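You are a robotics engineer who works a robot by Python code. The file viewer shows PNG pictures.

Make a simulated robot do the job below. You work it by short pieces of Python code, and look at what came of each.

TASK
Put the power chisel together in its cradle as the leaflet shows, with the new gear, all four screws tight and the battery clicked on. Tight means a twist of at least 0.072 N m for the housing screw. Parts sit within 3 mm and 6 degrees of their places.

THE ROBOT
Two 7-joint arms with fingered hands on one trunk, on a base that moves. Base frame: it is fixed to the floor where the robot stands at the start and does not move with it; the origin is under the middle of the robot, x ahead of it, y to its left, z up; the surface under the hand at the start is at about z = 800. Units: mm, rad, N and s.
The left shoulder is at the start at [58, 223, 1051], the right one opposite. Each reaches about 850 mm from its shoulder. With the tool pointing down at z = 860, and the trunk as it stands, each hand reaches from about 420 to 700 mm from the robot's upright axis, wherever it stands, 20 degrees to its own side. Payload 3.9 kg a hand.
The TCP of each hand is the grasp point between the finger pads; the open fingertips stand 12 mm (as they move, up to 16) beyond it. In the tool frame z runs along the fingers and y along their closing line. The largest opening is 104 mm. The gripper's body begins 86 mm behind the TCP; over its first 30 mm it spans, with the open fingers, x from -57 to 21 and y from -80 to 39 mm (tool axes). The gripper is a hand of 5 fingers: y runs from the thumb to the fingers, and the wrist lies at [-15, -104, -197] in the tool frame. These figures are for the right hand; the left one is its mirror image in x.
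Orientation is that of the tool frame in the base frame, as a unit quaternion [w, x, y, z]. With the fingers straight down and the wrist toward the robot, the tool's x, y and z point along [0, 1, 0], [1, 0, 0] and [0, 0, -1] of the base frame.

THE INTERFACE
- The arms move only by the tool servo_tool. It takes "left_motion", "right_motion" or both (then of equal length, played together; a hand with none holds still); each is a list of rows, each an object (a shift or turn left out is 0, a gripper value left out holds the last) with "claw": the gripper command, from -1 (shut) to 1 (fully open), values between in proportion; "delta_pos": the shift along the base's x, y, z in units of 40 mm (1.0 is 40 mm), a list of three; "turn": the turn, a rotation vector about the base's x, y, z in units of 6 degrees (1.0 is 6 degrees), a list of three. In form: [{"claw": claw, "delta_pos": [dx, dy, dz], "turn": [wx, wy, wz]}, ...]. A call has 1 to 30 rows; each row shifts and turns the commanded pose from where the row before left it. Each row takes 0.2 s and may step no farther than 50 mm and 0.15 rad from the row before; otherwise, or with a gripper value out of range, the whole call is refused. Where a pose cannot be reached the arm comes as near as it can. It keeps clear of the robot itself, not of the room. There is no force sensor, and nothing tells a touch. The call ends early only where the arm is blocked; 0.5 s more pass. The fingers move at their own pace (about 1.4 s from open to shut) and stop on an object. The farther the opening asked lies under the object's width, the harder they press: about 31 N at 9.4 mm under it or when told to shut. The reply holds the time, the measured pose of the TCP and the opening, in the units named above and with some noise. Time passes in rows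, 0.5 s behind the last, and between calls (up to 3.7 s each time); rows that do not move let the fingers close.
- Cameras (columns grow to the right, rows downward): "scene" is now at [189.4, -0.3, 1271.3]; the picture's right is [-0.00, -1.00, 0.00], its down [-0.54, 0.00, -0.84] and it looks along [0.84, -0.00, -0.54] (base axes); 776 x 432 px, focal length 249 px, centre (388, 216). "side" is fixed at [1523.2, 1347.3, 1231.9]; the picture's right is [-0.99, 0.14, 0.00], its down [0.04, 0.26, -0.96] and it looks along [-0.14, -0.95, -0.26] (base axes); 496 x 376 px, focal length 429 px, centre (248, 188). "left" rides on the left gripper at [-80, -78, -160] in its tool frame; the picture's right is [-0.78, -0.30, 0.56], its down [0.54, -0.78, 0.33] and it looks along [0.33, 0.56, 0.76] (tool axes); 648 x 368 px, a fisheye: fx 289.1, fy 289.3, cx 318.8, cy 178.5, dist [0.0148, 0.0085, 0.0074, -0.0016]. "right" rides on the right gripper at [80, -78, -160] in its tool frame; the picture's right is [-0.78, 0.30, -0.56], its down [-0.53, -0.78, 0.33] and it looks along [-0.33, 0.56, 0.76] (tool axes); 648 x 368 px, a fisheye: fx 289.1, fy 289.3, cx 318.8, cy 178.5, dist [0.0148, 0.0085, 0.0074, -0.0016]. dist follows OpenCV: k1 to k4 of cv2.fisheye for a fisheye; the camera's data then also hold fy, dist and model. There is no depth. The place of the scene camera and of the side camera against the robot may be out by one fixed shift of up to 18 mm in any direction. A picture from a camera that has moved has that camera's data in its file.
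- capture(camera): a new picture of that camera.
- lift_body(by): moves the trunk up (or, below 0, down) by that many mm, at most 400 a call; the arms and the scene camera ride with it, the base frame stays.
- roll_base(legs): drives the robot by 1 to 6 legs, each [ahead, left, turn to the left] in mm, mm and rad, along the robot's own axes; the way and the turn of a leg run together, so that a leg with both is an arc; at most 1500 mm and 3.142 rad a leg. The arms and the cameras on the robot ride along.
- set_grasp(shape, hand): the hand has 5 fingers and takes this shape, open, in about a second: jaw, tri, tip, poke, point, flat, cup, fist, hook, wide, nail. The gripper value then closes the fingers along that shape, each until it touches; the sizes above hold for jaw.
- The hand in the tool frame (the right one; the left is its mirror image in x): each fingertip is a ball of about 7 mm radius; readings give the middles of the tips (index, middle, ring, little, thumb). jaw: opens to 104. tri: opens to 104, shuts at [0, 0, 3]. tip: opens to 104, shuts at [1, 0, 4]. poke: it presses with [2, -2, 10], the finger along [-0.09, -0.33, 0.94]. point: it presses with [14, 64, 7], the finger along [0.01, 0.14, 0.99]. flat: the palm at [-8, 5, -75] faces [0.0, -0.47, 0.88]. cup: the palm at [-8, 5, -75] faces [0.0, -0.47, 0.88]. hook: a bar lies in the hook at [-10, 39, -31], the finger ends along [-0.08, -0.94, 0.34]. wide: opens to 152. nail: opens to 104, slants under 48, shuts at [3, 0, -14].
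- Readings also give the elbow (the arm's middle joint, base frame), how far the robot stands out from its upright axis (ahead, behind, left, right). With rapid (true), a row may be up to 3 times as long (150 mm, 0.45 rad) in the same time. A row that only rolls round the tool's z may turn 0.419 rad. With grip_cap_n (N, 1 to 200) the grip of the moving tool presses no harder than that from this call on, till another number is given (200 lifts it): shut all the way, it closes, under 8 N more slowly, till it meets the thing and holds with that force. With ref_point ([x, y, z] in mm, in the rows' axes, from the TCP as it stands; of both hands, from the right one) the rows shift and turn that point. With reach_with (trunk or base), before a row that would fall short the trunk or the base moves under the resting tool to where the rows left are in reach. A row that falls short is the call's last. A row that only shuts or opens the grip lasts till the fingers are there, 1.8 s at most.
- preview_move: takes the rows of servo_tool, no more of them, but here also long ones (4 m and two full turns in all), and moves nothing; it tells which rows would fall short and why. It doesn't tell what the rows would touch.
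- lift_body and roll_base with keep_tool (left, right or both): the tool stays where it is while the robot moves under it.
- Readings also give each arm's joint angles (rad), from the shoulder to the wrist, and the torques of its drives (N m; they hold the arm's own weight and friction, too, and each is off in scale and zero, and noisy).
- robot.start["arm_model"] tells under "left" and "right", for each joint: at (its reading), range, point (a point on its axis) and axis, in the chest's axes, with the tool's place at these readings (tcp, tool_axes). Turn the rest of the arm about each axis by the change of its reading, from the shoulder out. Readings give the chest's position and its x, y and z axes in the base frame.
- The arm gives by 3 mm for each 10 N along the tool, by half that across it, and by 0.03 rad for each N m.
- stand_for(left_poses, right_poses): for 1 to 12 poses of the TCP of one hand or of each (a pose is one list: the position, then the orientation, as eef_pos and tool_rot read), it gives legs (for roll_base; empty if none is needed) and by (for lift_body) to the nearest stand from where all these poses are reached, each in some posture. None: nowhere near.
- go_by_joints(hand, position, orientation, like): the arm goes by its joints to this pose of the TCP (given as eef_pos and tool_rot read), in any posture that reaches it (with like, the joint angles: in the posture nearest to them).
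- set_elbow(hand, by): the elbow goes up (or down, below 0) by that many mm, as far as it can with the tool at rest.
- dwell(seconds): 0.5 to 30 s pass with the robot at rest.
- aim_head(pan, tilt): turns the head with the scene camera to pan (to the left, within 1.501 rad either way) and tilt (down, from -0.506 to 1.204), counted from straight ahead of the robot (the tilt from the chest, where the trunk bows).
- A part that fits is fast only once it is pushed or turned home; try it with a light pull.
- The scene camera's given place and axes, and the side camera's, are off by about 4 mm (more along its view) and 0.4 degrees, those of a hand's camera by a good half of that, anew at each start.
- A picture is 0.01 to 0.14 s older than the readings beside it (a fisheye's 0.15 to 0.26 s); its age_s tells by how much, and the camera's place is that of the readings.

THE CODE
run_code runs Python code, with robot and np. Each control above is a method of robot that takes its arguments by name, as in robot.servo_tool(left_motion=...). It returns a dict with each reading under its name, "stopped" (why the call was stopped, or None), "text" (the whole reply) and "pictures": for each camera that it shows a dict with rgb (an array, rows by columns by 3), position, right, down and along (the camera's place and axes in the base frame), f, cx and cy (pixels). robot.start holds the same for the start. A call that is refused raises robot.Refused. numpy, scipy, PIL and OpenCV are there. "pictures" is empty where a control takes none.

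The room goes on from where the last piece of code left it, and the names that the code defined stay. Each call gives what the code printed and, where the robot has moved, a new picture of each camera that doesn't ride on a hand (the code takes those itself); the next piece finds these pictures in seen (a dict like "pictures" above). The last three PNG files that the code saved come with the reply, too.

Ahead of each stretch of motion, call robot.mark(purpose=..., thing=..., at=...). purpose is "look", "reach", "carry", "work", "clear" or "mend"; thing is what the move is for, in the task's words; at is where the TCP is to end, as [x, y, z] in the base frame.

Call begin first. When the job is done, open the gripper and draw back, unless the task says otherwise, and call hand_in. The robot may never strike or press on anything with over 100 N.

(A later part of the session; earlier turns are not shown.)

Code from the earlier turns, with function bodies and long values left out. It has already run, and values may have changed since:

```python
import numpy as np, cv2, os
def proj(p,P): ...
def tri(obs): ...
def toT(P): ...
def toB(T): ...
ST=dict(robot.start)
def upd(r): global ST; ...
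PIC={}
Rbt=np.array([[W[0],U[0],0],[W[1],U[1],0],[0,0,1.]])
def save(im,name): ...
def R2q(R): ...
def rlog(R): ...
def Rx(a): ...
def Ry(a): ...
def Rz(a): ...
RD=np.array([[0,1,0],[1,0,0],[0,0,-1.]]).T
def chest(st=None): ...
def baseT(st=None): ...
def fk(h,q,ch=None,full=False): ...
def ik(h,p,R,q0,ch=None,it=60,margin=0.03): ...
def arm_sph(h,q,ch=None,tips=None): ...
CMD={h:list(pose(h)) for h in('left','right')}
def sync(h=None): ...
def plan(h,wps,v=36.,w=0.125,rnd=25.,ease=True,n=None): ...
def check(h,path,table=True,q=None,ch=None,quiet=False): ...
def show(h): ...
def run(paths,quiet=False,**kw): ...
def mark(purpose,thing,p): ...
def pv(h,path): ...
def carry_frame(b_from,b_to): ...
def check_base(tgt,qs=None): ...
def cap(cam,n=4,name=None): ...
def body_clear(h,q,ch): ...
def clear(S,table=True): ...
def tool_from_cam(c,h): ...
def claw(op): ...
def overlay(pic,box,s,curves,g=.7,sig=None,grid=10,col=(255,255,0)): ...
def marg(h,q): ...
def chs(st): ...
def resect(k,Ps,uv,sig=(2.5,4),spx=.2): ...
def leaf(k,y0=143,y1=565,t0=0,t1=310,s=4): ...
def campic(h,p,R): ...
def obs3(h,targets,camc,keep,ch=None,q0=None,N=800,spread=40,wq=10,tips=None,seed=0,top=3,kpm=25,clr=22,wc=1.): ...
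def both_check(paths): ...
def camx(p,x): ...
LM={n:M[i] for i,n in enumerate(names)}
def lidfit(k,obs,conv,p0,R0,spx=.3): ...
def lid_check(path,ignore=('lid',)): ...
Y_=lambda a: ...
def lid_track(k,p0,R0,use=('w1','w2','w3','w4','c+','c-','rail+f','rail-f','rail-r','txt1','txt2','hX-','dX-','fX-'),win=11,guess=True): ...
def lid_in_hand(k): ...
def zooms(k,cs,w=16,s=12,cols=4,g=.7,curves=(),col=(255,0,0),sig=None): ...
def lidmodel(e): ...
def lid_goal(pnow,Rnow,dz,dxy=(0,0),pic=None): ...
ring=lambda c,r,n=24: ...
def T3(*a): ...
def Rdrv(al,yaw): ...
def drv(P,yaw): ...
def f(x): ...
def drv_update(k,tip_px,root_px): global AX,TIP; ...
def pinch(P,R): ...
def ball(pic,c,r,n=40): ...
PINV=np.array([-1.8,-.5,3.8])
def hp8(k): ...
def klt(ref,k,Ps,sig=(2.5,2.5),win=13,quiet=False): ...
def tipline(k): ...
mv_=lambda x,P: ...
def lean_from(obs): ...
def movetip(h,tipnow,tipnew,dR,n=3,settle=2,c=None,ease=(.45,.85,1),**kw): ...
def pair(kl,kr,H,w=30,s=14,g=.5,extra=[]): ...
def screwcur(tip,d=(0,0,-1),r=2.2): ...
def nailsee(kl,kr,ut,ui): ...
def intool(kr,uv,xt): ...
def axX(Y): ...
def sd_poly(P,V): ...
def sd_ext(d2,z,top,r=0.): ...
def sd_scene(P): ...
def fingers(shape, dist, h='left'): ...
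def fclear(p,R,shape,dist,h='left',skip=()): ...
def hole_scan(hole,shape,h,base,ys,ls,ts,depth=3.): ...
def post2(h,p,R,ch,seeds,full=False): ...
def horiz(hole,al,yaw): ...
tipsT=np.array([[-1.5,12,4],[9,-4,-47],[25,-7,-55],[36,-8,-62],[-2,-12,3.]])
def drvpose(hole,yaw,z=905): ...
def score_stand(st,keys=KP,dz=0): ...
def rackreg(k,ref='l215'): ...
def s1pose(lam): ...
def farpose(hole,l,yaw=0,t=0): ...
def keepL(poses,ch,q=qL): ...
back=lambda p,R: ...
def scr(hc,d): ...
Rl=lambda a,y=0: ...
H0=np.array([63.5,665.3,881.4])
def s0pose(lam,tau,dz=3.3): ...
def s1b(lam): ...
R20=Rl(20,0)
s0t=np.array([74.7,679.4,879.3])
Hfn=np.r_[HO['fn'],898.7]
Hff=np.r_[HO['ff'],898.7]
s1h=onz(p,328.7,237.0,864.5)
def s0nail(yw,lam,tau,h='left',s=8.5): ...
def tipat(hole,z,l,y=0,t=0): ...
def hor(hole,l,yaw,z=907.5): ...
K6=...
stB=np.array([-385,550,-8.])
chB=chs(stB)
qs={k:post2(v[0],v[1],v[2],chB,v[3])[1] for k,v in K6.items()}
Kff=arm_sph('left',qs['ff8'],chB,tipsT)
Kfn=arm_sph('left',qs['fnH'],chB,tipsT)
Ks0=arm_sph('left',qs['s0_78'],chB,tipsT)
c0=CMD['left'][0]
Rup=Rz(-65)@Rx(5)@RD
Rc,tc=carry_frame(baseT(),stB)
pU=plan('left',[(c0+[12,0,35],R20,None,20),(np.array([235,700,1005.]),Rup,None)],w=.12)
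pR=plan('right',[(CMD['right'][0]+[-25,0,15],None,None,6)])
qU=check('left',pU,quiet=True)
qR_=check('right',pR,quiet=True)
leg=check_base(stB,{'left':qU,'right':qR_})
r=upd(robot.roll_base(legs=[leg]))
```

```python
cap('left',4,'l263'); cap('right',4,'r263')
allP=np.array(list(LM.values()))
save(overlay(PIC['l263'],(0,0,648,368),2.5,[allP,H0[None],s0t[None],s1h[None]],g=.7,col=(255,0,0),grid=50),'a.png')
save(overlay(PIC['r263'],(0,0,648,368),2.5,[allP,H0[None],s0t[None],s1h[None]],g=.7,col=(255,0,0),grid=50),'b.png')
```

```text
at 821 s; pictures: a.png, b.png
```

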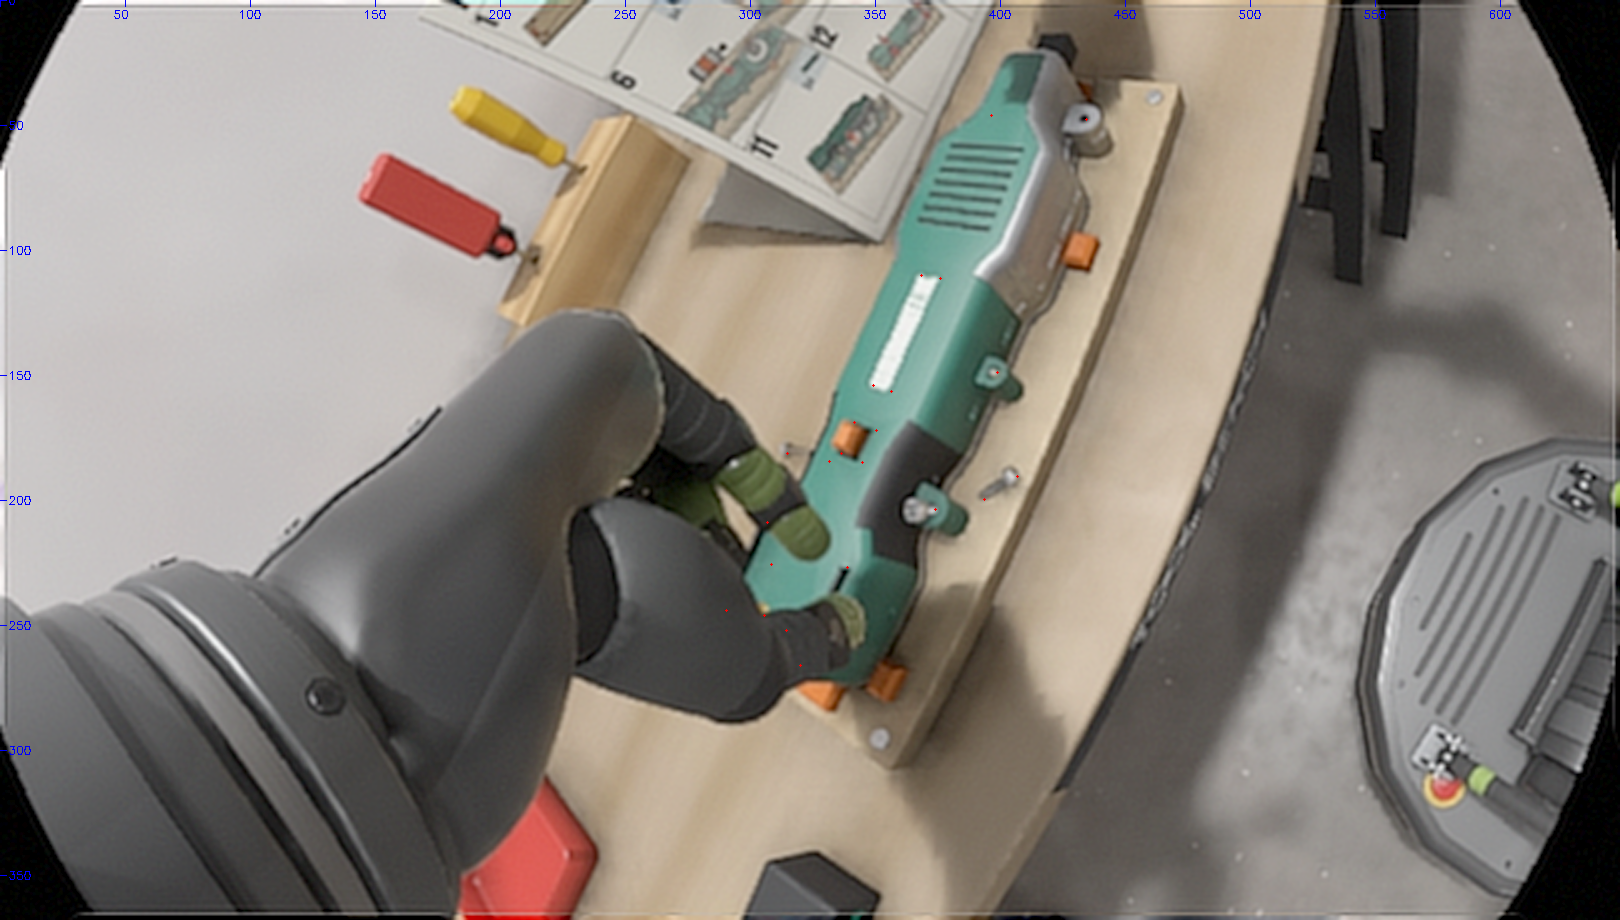

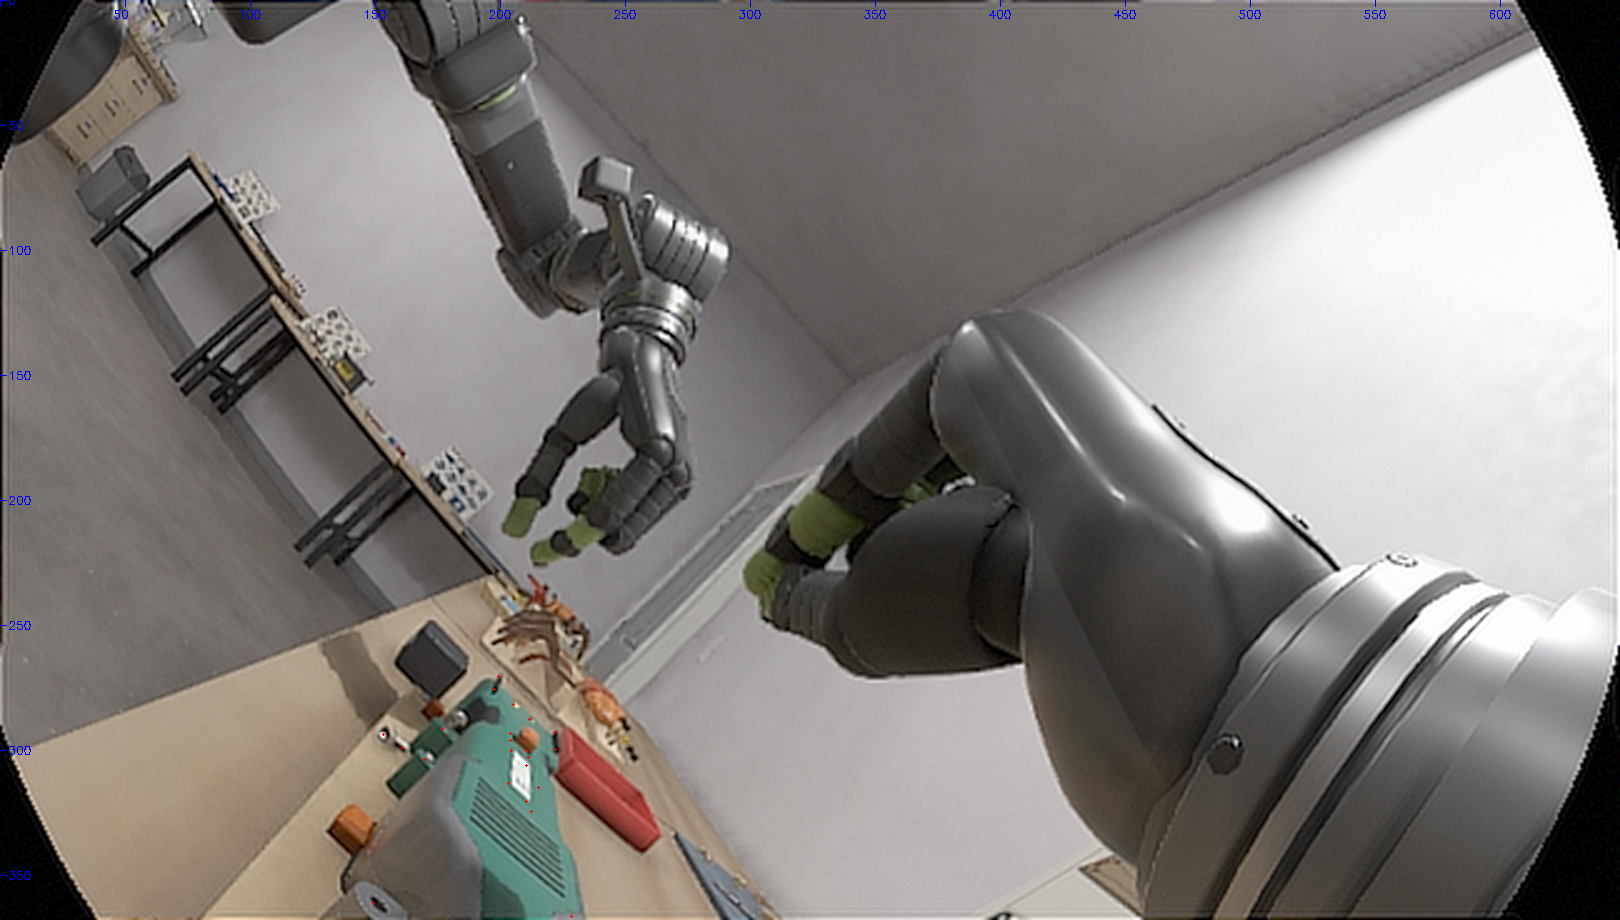

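```python
keys=['fX+','dX+','txt1','txt2','txt3','txt4','rail+f']
Ps=np.array([LM[k] for k in keys]+[H0])
a,_=zooms('l263',proj(PIC['l263'],Ps),w=12,s=14,cols=4,curves=[Ps,s0t[None]]); 
keys2=['fX+','dX+','txt1','txt2','txt3','rail+f','c+']
Ps2=np.array([LM[k] for k in keys2]+[H0])
b,_=zooms('r263',proj(PIC['r263'],Ps2),w=12,s=14,cols=4,curves=[Ps2,s0t[None]])
save(a,'a.png'); save(b,'b.png'); print(proj(PIC['l263'],Ps)); print(proj(PIC['r263'],Ps2)); print(PIC['r263']['position'],PIC['l263']['position'])
```

```text
[[434.7  47.9]
 [399.1 149.1]
 [356.4 156.6]
 [349.3 154.2]
 [368.7 110.4]
 [376.1 111.2]
 [338.9 227.2]
 [407.1 190.7]]
[[149.4 361.4]
 [169.7 303.9]
 [204.5 300.4]
 [210.6 306.2]
 [210.5 320.6]
 [197.8 275.9]
 [205.2 281.7]
 [153.3 293.9]]
[ 56.7 306.3 999.7] [ -73.9  693.6 1156.7]
at 821 s; pictures: a.png, b.png
```

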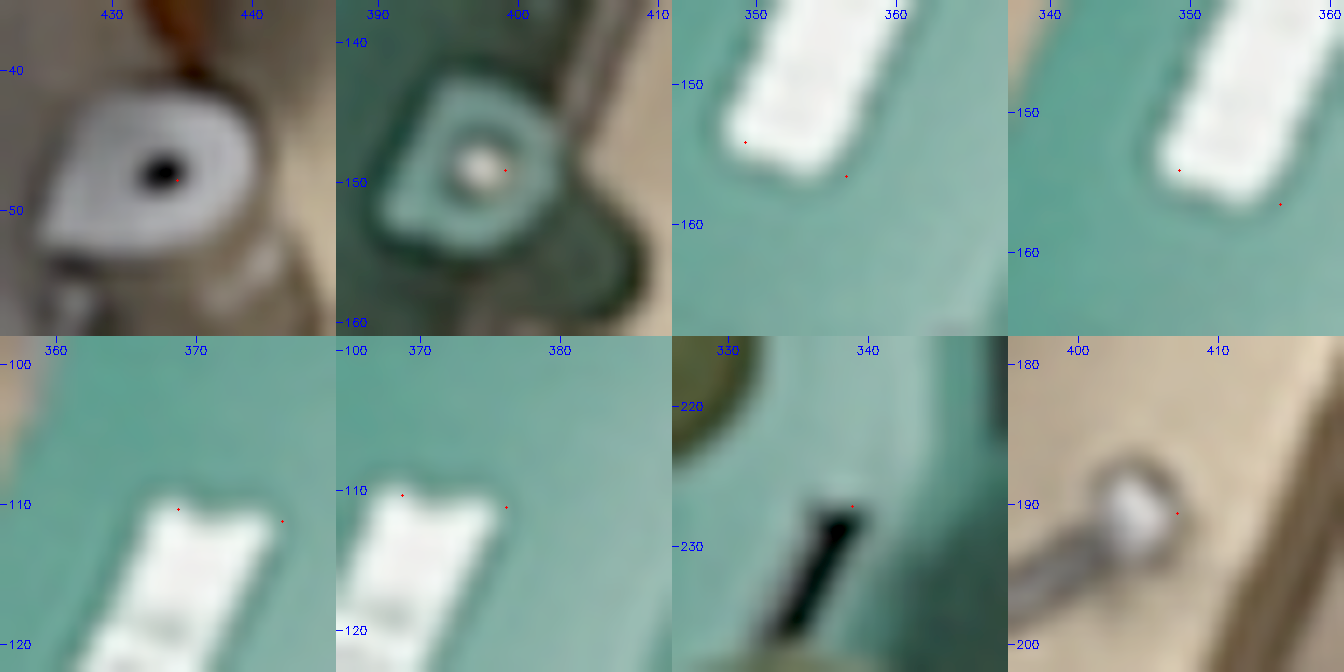

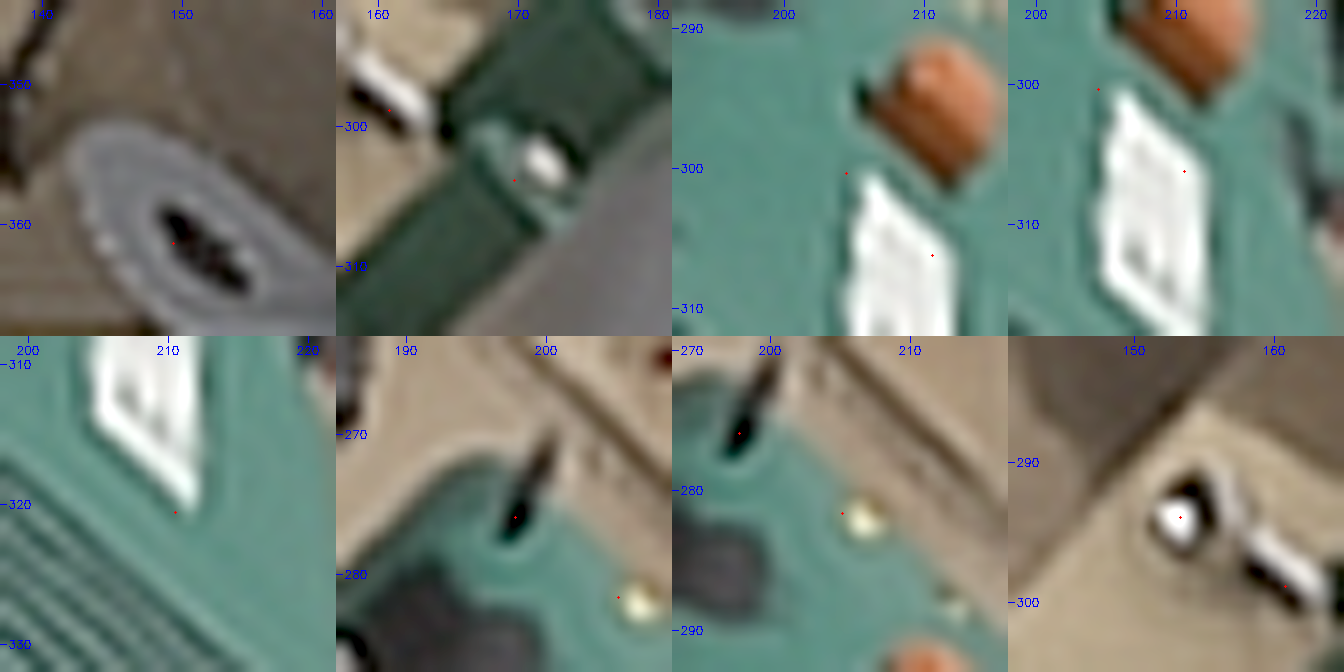

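```python
resect('l263',[LM[k] for k in keys],[(433.7,47.3),(397.7,149.0),(354.4,157.2),(347.4,154.4),(366.9,109.6),(375.4,110.8),(337,227.3)],spx=.35)
resect('r263',[LM[k] for k in('fX+','txt1','txt2','txt3','c+','dX+')],[(151.6,361.9),(205.9,300.3),(212.2,306.5),(212,320.8),(206.6,282.3),(171,303.5)],spx=.35)
for k,h_ in(('l263','left'),('r263','right')):
    pt,Rt=tool_from_cam(PIC[k],h_); print(pt-CMD[h_][0],np.degrees(rlog(Rt@CMD[h_][1].T)))
print(tri([(PIC['l263'],404.3,190.6),(PIC['r263'],154.8,293.2),(PIC['l246'],428.6,185.6)]))
d0=(s0t-H0)/np.linalg.norm(s0t-H0)
ims=[zooms(k,[proj(PIC[k],(H0+7*d0)[None])[0]],w=18,s=14,cols=1,curves=scr(H0,d0),g=.7)[0] for k in('l263','r263','l262')]
save(np.hstack(ims),'a.png')
```

```text
resect [-0.  -0.9 -2.2 -0.3  1.   0.4] [[-0.1, -0.0], [-0.1, 0.0], [0.3, -0.6], [0.1, -0.3], [0.3, 0.4], [-0.8, 0.1], [-0.1, 0.2]]
resect [-0.9  0.6 -1.  -0.7 -0.4  1.2] [[-0.1, -0.1], [0.0, 0.2], [-0.1, -0.1], [0.2, 0.0], [-0.2, -0.5], [0.2, 0.6]]
[ 1.7  0.2 -2.9] [0.1 0.  0. ]
[-0.7 -1.7 -1.1] [-0.1 -0.2  0.2]
(array([ 63.8, 665.7, 882.5]), [array([0.6, 0.2]), array([0.7, 0.4]), array([ 0.3, -0.2])])
at 821 s; pictures: a.png
```

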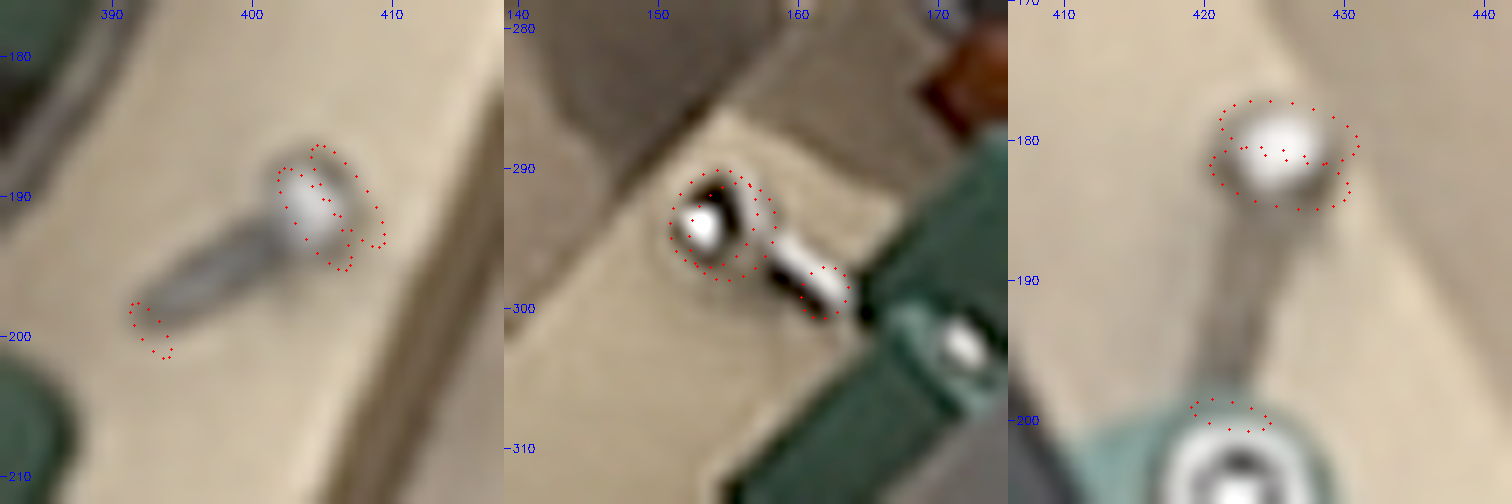

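```python
H0=np.array([64.1,665.6,881.4]); d0h=np.array([d0[0],d0[1],0]); d0h/=np.linalg.norm(d0h); lat=np.array([d0h[1],-d0h[0],0])  # lat: toward the index side
def s0p(lam,tau,dz=2.6,yw=-42.): R=Rz(yw)@Ry(-tau)@Rx(lam)@RD; return H0+.4*d0h+[0,0,dz]-R@PINV,R
pS,RS=s0p(78,3)
print(fclear(pS-1.*lat,RS,'tip',26))
OFF=np.array([1.7,0,-2.5])
hov=pS-OFF-8*d0h-2*lat+[0,0,20]
h='left'
path=plan(h,[(np.array([30,660,960.]),Rz(-42)@Rx(55)@RD,claw(13)),(hov,RS,claw(13),20)],w=.12); path+=[path[-1]]*4
both_check({h:path}); pv(h,path[:30])
for p_,R_,c_ in path[-9:-3]: print(p_.round(),fclear(p_+OFF,R_,'tip',27))
```

```text
{'lid': (8.1, 'index0.0'), 'lug': (2.9, 'index1.4'), 'cradle': (-0.1, 'thumb0.0')}
gap [178, 166, 153, 142, 132, 125, 120, 115, 113, 113, 116, 115, 114, 114, 114, 114, 114]
left 17 rows; ik err 7.0 q [  92.    4. -145.  117.   20. -113.   75.] {'cradle': (8.0, 0, 12), 'works': (3.0, 0, 12), 'btn': (34.0, 0, 12), 'table': (40.0, 0, 12)}
every row is in reach
[ 33. 660. 954.] {}
[ 39. 659. 940.] {}
[ 46. 659. 926.] {}
[ 52. 658. 914.] {}
[ 54. 658. 909.] {'lug': (7.8, 'index1.0')}
[ 54. 658. 909.] {'lug': (7.8, 'index1.0')}
at 823 s; pictures: scene, side
```

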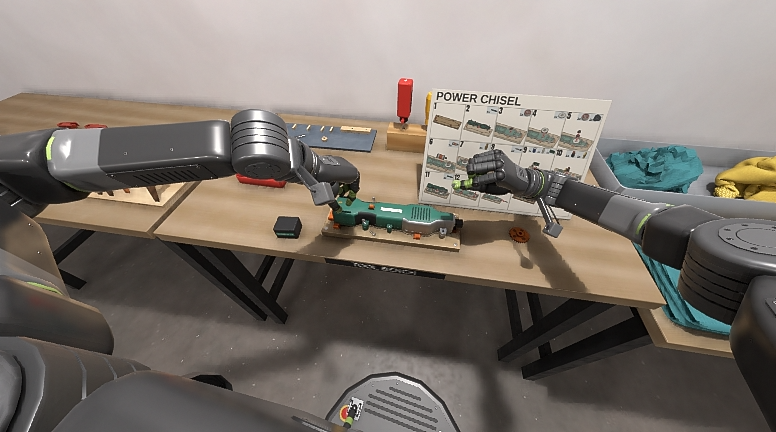

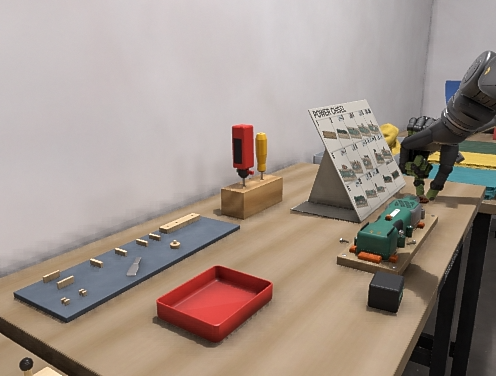

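```python
ch=chest()
p1=np.array([20,645,965.]); R1=Rz(-42)@Rx(70)@RD
sc1,q1=post2('left',p1,R1,ch,[qs['s0_78']]); print(sc1,np.degrees(q1).round())
q0=np.array(ST['left_joint angles']); B=arm_sph('right',ST['right_joint angles'])
for a in np.linspace(0,1,9):
    q=q0+a*(q1-q0); S=arm_sph('left',q); c=clear(S)
    print(round(a,2),fk('left',q)[0].round(),{k:v for k,v in c.items() if v[0]<60},round((np.linalg.norm(S[:,None,:3]-B[None,:,:3],axis=2)-S[:,3:]-B[None,:,3]).min()),round(body_clear('left',q,ch)))
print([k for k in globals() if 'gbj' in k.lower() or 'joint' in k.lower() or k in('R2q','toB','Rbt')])
```

```text
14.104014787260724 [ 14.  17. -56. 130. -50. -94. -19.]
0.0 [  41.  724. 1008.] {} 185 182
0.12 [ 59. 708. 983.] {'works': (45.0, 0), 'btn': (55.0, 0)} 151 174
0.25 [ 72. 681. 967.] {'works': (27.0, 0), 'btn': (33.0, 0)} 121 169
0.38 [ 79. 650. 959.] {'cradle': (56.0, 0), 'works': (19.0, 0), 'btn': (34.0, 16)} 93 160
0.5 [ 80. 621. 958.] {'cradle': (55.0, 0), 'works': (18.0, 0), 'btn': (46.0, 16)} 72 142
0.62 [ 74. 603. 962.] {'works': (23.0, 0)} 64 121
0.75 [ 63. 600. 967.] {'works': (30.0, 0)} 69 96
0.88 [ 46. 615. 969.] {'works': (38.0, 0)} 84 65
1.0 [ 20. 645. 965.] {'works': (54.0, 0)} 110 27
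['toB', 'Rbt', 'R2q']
at 823 s; pictures: none, as the robot has not moved
```

```python
p1=np.array([55,655,980.]); R1=Rz(-42)@Rx(72)@RD
sc1,q1=post2('left',p1,R1,ch,[qs['s0_78']]); print(sc1,np.degrees(q1).round())
for a in np.linspace(0,1,9):
    q=q0+a*(q1-q0); S=arm_sph('left',q); c=clear(S)
    print(round(a,2),fk('left',q)[0].round(),{k:v for k,v in c.items() if v[0]<60},round((np.linalg.norm(S[:,None,:3]-B[None,:,:3],axis=2)-S[:,3:]-B[None,:,3]).min()),round(body_clear('left',q,ch)))
```

```text
16.20717935325772 [  9.  10. -43. 128. -51. -83. -29.]
0.0 [  41.  724. 1008.] {} 185 182
0.12 [ 63. 695. 991.] {'works': (52.0, 0), 'btn': (58.0, 0)} 141 175
0.25 [ 79. 656. 982.] {'works': (42.0, 0), 'btn': (50.0, 16)} 101 171
0.38 [ 87. 615. 981.] {'works': (42.0, 16), 'btn': (59.0, 16)} 67 164
0.5 [ 91. 583. 988.] {'works': (48.0, 16)} 44 148
0.62 [ 90. 568. 997.] {'works': (57.0, 16)} 32 129
0.75 [  88.  576. 1001.] {} 34 103
0.88 [ 78. 607. 997.] {'works': (59.0, 16)} 57 66
1.0 [ 55. 655. 980.] {'works': (44.0, 0), 'btn': (58.0, 0)} 91 17
at 823 s; pictures: none, as the robot has not moved
```

```python
def manifold(h,p,R,q,ch,n=14,step=.2):
    out=[]
    for sgn in(-1,1):
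        qq=q.copy(); prev=None; L=[]
        for i in range(n):
            pp,RR,pts,axs=fk(h,qq,ch,True); J=np.vstack([np.cross(axs,pp-pts).T/200,axs.T]); nv=np.linalg.svd(J)[2][-1]
            if prev is None: nv=nv*np.sign(nv[0])*sgn
            elif nv@prev<0: nv=-nv
            prev=nv; qq,e1,e2=ik(h,p,R,qq+step*nv,ch)
            if e1>.5 or marg(h,qq)<2: break
            L.append(qq.copy())
        out=L[::-1]+[q] if sgn<0 else out+L
    return out
for nm,(pp,RR) in(('grasp',(pS,RS)),('way',(np.array([45,652,950.]),Rz(-42)@Rx(74)@RD))):
    q,_,_=ik('left',pp,RR,qs['s0_78'],ch); print(nm)
    for qq in manifold('left',pp,RR,q,ch,step=.3): print(np.degrees(qq).round(),round(marg('left',qq)),round(body_clear('left',qq,ch)),fk('left',qq,ch,True)[2][3].round())
```

```text
grasp
[-17. -19. -15. 112. -80. -29. -22.] 4 -58 [-435.  675.  915.]
[-14.  -9. -22. 112. -77. -39. -18.] 14 -55 [-415.  724.  897.]
[-10.  -0. -29. 112. -73. -50. -14.] 23 -46 [-386.  770.  888.]
[ -4.   8. -37. 112. -69. -60. -10.] 31 -18 [-351.  810.  888.]
[  2.  15. -46. 112. -65. -69.  -6.] 32 12 [-311.  843.  895.]
[ 10.  21. -55. 112. -61. -78.  -1.] 32 40 [-271.  868.  908.]
[ 18.  26. -65. 112. -56. -86.   4.] 29 62 [-230.  884.  926.]
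[ 26.  29. -75. 112. -50. -93.   9.] 22 80 [-192.  893.  948.]
[ 35.  30. -85. 112. -45. -99.  15.] 16 94 [-157.  895.  972.]
[  44.   30.  -95.  112.  -38. -105.   21.] 10 105 [-124.  890.  999.]
[  53.   29. -105.  112.  -31. -109.   28.] 6 108 [ -96.  879. 1026.]
way
[-14. -15. -25. 124. -63. -48. -43.] 8 -58 [-418.  688.  906.]
[ -9.  -6. -31. 124. -62. -58. -36.] 17 -55 [-387.  734.  891.]
[ -3.   3. -37. 124. -60. -68. -30.] 20 -40 [-348.  777.  886.]
[  4.  10. -44. 124. -57. -77. -24.] 20 -1 [-306.  814.  890.]
[ 11.  17. -52. 124. -53. -86. -18.] 20 31 [-262.  844.  904.]
[ 20.  22. -61. 124. -48. -94. -11.] 20 58 [-220.  865.  924.]
[  29.   26.  -70.  124.  -43. -101.   -5.] 14 76 [-180.  878.  949.]
[  38.   28.  -79.  124.  -38. -107.    2.] 8 90 [-144.  884.  978.]
[  47.   29.  -89.  124.  -31. -112.   10.] 3 96 [-112.  884. 1008.]
at 823 s; pictures: none, as the robot has not moved
```

```python
p1=np.array([40,652,968.]); R1=Rz(-42)@Rx(74)@RD
q1,e1,e2=ik('left',p1,R1,np.radians([22,22,-63,124,-47,-95,-10]),ch); print(e1,np.degrees(q1).round(),marg('left',q1))
ok=True
for a in np.linspace(0,1,11):
    q=q0+a*(q1-q0); S=arm_sph('left',q); c=clear(S); g=round((np.linalg.norm(S[:,None,:3]-B[None,:,:3],axis=2)-S[:,3:]-B[None,:,3]).min())
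    print(round(a,2),fk('left',q)[0].round(),{k:v for k,v in c.items() if v[0]<40},g,round(body_clear('left',q,ch)))
    ok&=min(v[0] for v in c.values())>20 and g>35
def gbj(h,p,R,q):
    r=upd(robot.go_by_joints(hand=h,position=[float(x) for x in toB(p)],orientation=R2q(Rbt@R),like=[float(x) for x in q])); CMD[h]=[np.array(p,float),R]; print(r.get('stopped')); show(h); return r
if ok:
    mark('reach','screw',pS); gbj('left',p1,R1,q1)
    cap('left',3,'l264'); save(overlay(PIC['l264'],(0,0,648,368),2.5,[allP,H0[None],s0t[None]],g=.7,col=(255,0,0),grid=50),'a.png')
```

```text
0.0005938909972312373 [ 22.  22. -62. 127. -47. -98. -13.] 16.76448346308598
0.0 [  41.  724. 1008.] {} 185 182
0.1 [ 57. 718. 989.] {} 163 179
0.2 [ 72. 707. 975.] {'works': (34.0, 0), 'btn': (39.0, 0)} 142 177
0.3 [ 84. 691. 965.] {'works': (24.0, 0), 'btn': (24.0, 0)} 124 175
0.4 [ 92. 672. 960.] {'works': (19.0, 0), 'btn': (19.0, 0)} 106 166
0.5 [ 95. 654. 958.] {'works': (18.0, 0), 'btn': (23.0, 16)} 90 154
0.6 [ 93. 639. 960.] {'works': (20.0, 0), 'btn': (30.0, 16)} 77 140
0.7 [ 87. 631. 963.] {'works': (23.0, 0)} 71 125
0.8 [ 77. 630. 966.] {'works': (27.0, 0)} 74 106
0.9 [ 61. 637. 968.] {'works': (31.0, 0)} 83 86
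1.0 [ 40. 652. 968.] {} 100 61
at 823 s; pictures: none, as the robot has not moved
```

```python
p1=np.array([40,655,985.]); R1=Rz(-42)@Rx(72)@RD
q1,e1,e2=ik('left',p1,R1,np.radians([22,22,-63,124,-47,-95,-10]),ch); print(e1,np.degrees(q1).round(),marg('left',q1),body_clear('left',q1,ch))
mark('reach','screw',pS); gbj('left',p1,R1,q1)
cap('left',3,'l264'); save(overlay(PIC['l264'],(0,0,648,368),2.5,[allP,H0[None],s0t[None]],g=.7,col=(255,0,0),grid=50),'a.png')
```

```text
0.01327310446100412 [  24.   22.  -60.  130.  -44. -100.  -16.] 13.736674920367326 64.70005156074816
None
left at [ 39.3 655.2 985.5] rot [ 68.6 -26.3 -36.2] err [-0.7  0.2  0.5] [-0.04, -0.03, 0.02] open 10.7 q [ 103.    9. -137.  131.   27. -116.   72.] elbow [ -21.  762. 1263.] t 826.9
at 829 s; pictures: scene, side, a.png
```

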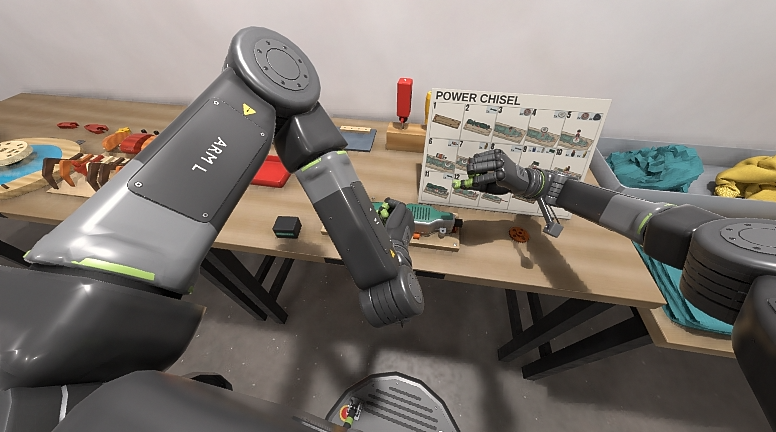

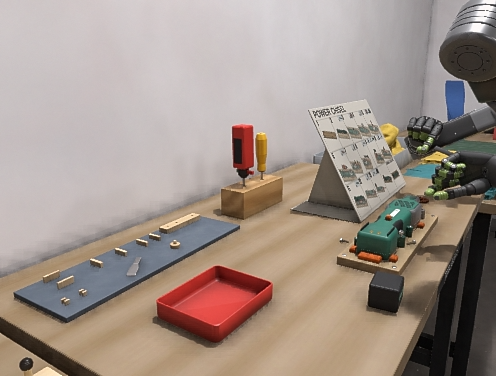

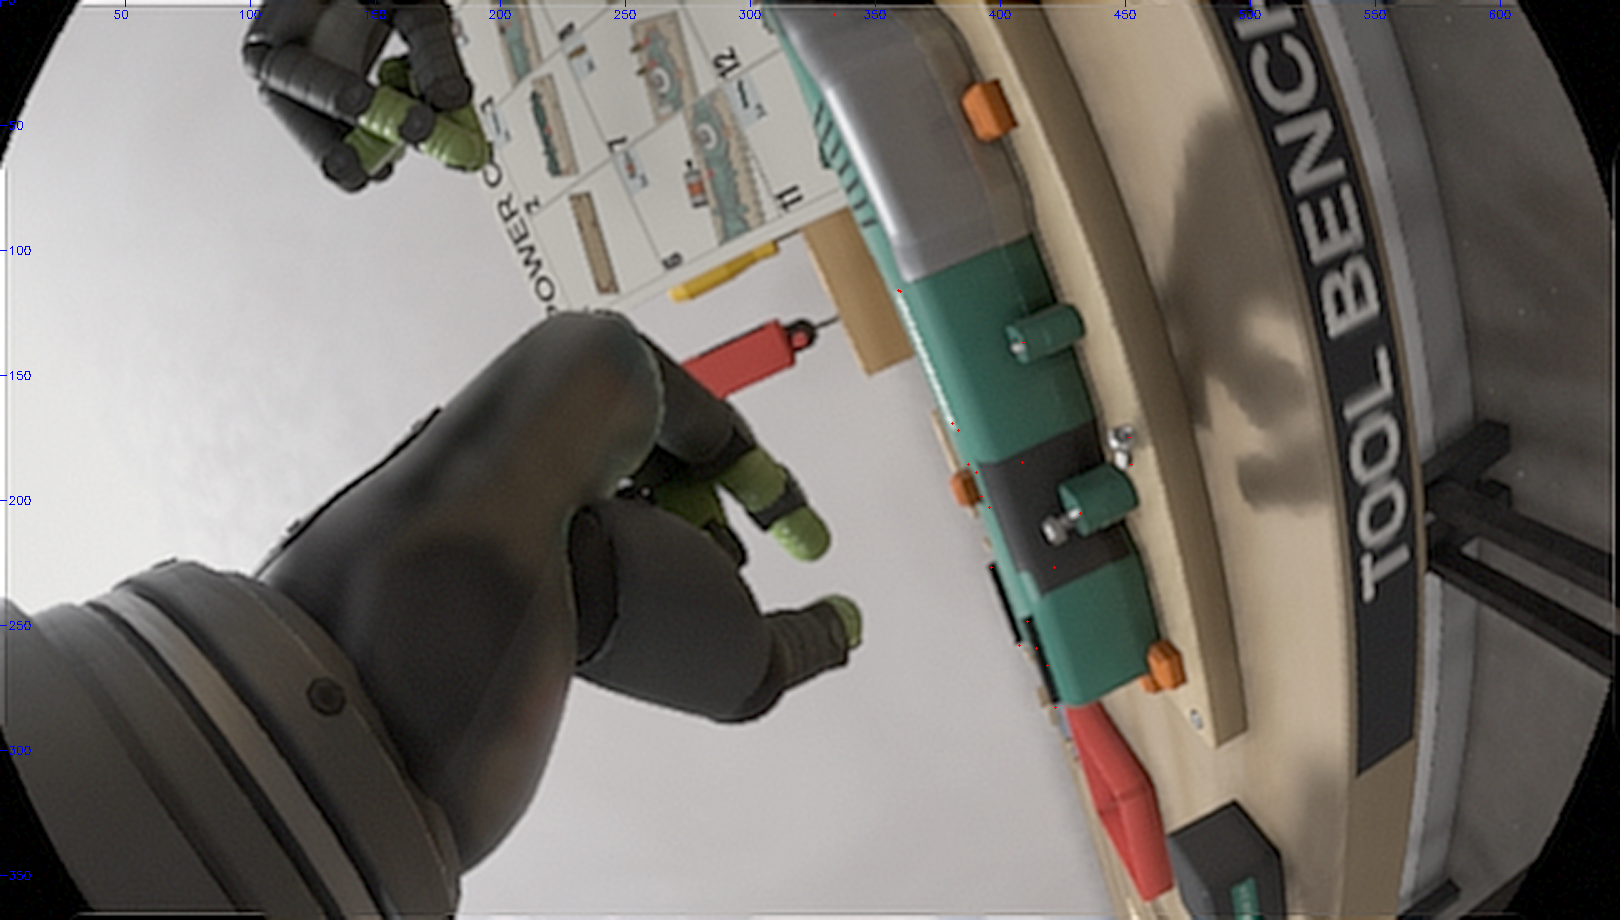

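```python
q=np.array(ST['left_joint angles'])
for nm,(pp,RR) in(('grasp78',(pS,RS)),('grasp74',s0p(74,3)),('hover',(hov,RS))):
    qq,e1,e2=ik('left',pp,RR,q,ch); print(nm,e1)
    for qq in manifold('left',pp,RR,qq,ch,step=.3,n=16): print(np.degrees(qq).round(),round(marg('left',qq)),round(body_clear('left',qq,ch)),fk('left',qq,ch,True)[2][3].round())
```

```text
grasp78 5.410126279671207
[  87.    6. -145.  113.   14. -113.   72.] 2 115 [ -18.  753. 1175.]
grasp74 0.33138136086320974
[  87.    7. -145.  114.   14. -113.   75.] 2 110 [ -18.  755. 1178.]
hover 6.9523640403680185
[  92.    4. -145.  117.   20. -113.   75.] 2 110 [ -17.  738. 1204.]
at 829 s; pictures: none, as the robot has not moved
```

```python
for pp,lam,yw in [((40,655,985),60,-42),((40,655,985),50,-42),((40,655,970),62,-50),((40,655,970),62,-55),((50,655,960),65,-58)]:
    RR=Rz(yw)@Rx(lam)@RD; qq,e1,e2=ik('left',np.array(pp,float),RR,q,ch)
    M=manifold('left',np.array(pp,float),RR,qq,ch,step=.2,n=26)
    print(pp,lam,yw,round(e1,1),[(int(fk('left',x,ch,True)[2][3][2]),int(np.degrees(x[5]))) for x in M[::2]])
```

```text
(40, 655, 985) 60 -42 0.0 [(1198, -112), (1254, -107), (1308, -101)]
(40, 655, 985) 50 -42 0.0 [(901, -82), (892, -91), (903, -99), (931, -104), (971, -108), (1018, -109), (1068, -109), (1120, -108), (1176, -105), (1233, -101), (1292, -94), (1347, -87)]
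(40, 655, 970) 62 -50 0.0 [(905, -60), (887, -69), (888, -78), (908, -86), (941, -93), (982, -99), (1027, -102), (1074, -105), (1124, -106), (1176, -106), (1230, -105), (1282, -101)]
(40, 655, 970) 62 -55 0.0 [(909, -58), (889, -65), (887, -72), (903, -80), (934, -86), (973, -91), (1017, -95), (1063, -98), (1110, -100), (1161, -101), (1214, -101), (1266, -99)]
(50, 655, 960) 65 -58 0.0 [(906, -53), (889, -58), (888, -65), (903, -71), (933, -78), (970, -83), (1012, -88), (1055, -92), (1099, -95), (1147, -97), (1197, -98), (1248, -98)]
at 829 s; pictures: none, as the robot has not moved
```

```python
path=plan(h,[(np.array([45,655,968.]),Rz(-55)@Rx(64)@RD,claw(13))],w=.1)
run({h:path})
ez=toT(ST['left_elbow'])[2]
r=upd(robot.set_elbow(hand='left',by=float(950-ez))); print(r['text'][:200]); show(h)
```

```text
left at [ 44.6 656.1 968.9] rot [ 58.9 -30.4 -48.9] err [-0.4  1.1  0.9] [0.14, 0.06, 0.16] open 10.7 q [ 105.   20. -141.  137.   10. -101.   66.] elbow [ -26.  831. 1269.] t 832.3
time: 835.2
left_eef_pos: [1052.8, 603.9, 968.0]
left_tool_rot: [0.03, 0.847, -0.054, 0.529]
left_opening: 10.7
left_shape: tip
left_fingertips: [[-0.9, 12.7, 3.6], [7.5, -4.2, -47.3], [24.2, -7.3, -5
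left at [ 45.2 655.2 968. ] rot [ 58.9 -30.3 -49.2] err [0.2 0.2 0. ] [0.27, 0.25, 0.03] open 10.7 q [ 21.  32. -54. 137. -26. -87. -13.] elbow [-210.  914.  950.] t 835.2
at 836 s; pictures: scene, side
```

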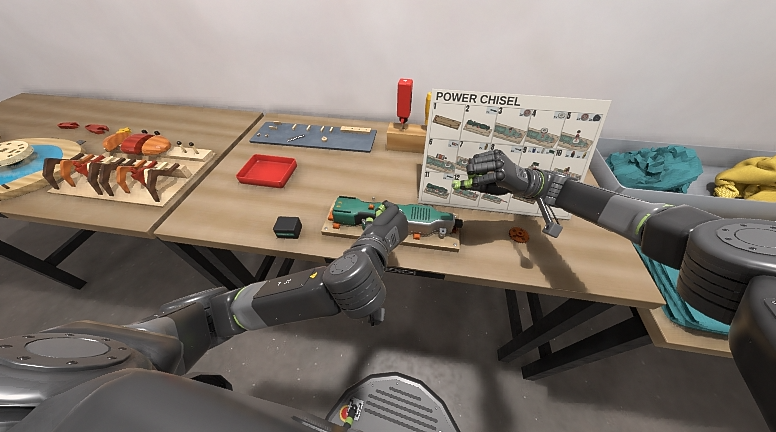

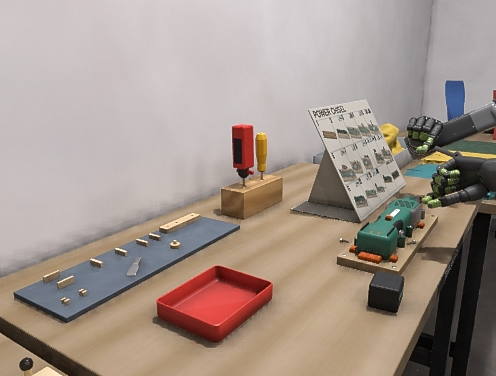

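```python
path=plan(h,[(hov,RS,claw(13),16)],w=.08); path+=[path[-1]]*4
both_check({h:path})
run({h:path})
cap('left',4,'l265'); cap('right',4,'r265')
save(overlay(PIC['l265'],(220,0,500,368),4,[allP]+scr(H0,d0),g=.7,col=(255,0,0),grid=20),'a.png')
klt('r263','r265',np.array([LM[k] for k in('fX+','txt1','txt2','txt3','txt4','c+','dX+','w3')]))
save(overlay(PIC['r265'],(110,220,230,340),8,scr(H0,d0),g=.7,col=(255,0,0),grid=20),'b.png')
```

```text
gap [112, 113, 115, 119, 122, 124, 124, 124, 124, 124]
left 10 rows; ik err 0.0 q [ 17.  25. -63. 116. -56. -87.  -1.] {'cradle': (8.0, 0, 5), 'works': (9.0, 0, 5), 'btn': (39.0, 0, 5), 'table': (40.0, 0, 5)}
left at [ 54.9 658.1 909.6] rot [ 72.8 -30.7 -33.3] err [ 0.7 -0.1  0.5] [-0.23, 0.27, -0.05] open 10.7 q [ 16.  25. -63. 117. -56. -87.  -1.] elbow [-235.  877.  921.] t 839.6
klt r265 8 of 8 med 0.03 [-0.2 -0.1 -1.9 -0.8  0.2  1.5] sd [0.5 0.9 0.9]
at 844 s; pictures: scene, side, a.png, b.png
```

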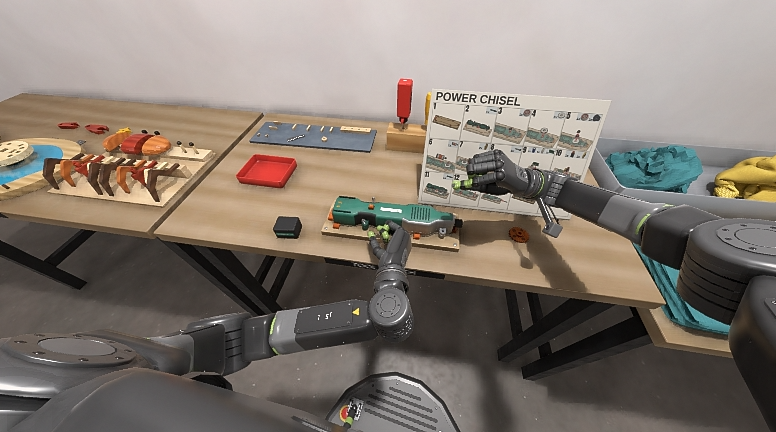

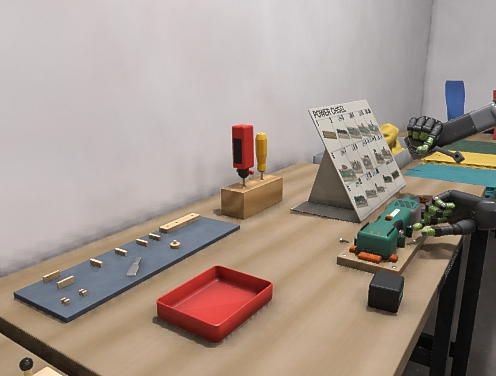

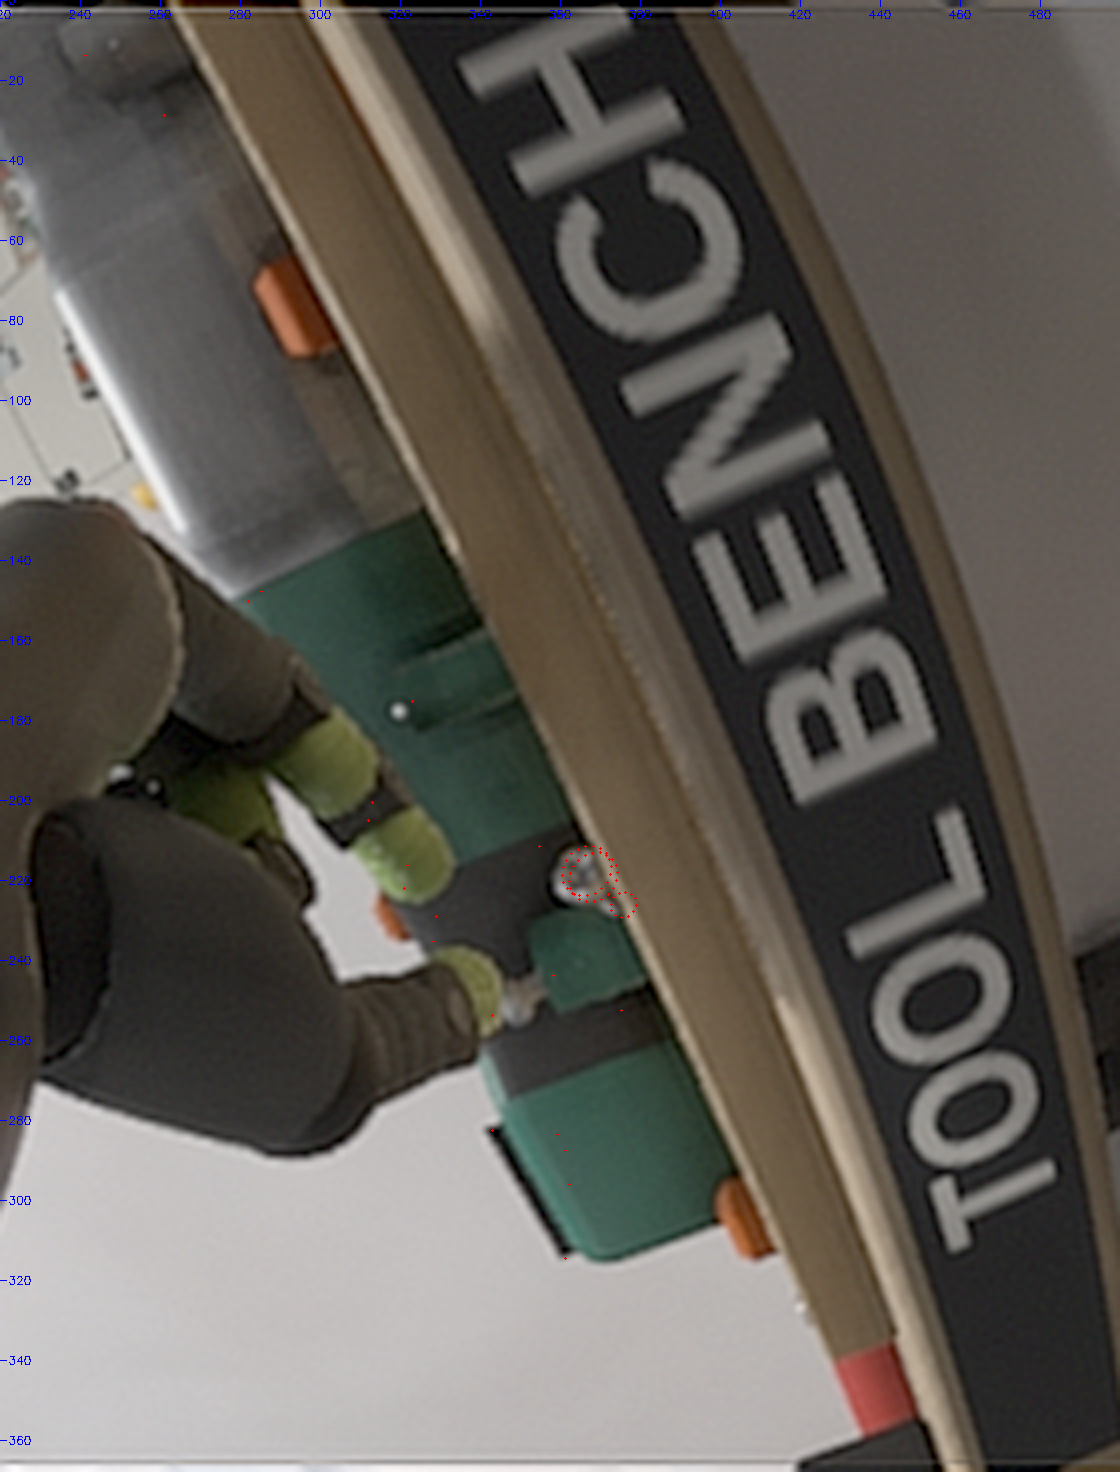

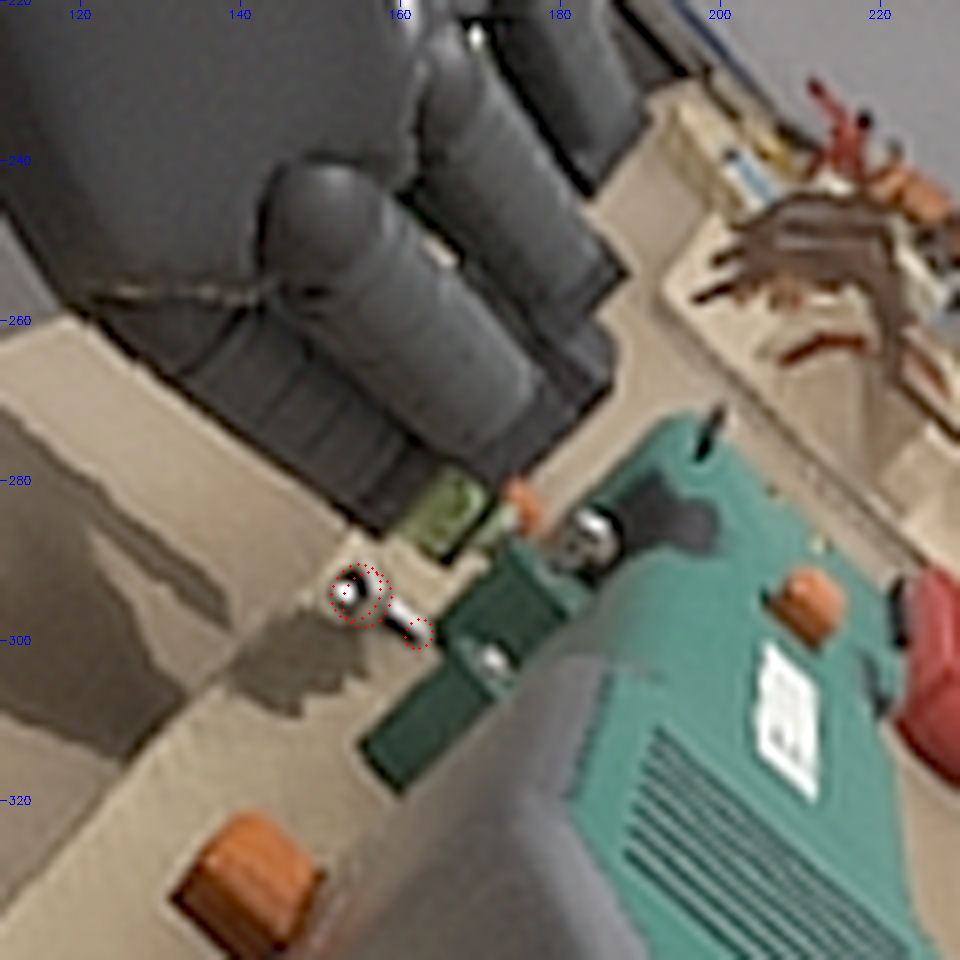

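```python
Pq=np.array([[72,557,883],[72,768,883],[82.9,629.3,900.5],LM['rail+f'],LM['rail+r']])
rows=[]
for k in('l263','l264','l265'):
    im,conv=zooms(k,proj(PIC[k],Pq),w=16,s=10,cols=5,curves=[Pq],g=.65); rows.append(im)
save(np.vstack(rows),'a.png')
```

```text
at 844 s; pictures: a.png
```

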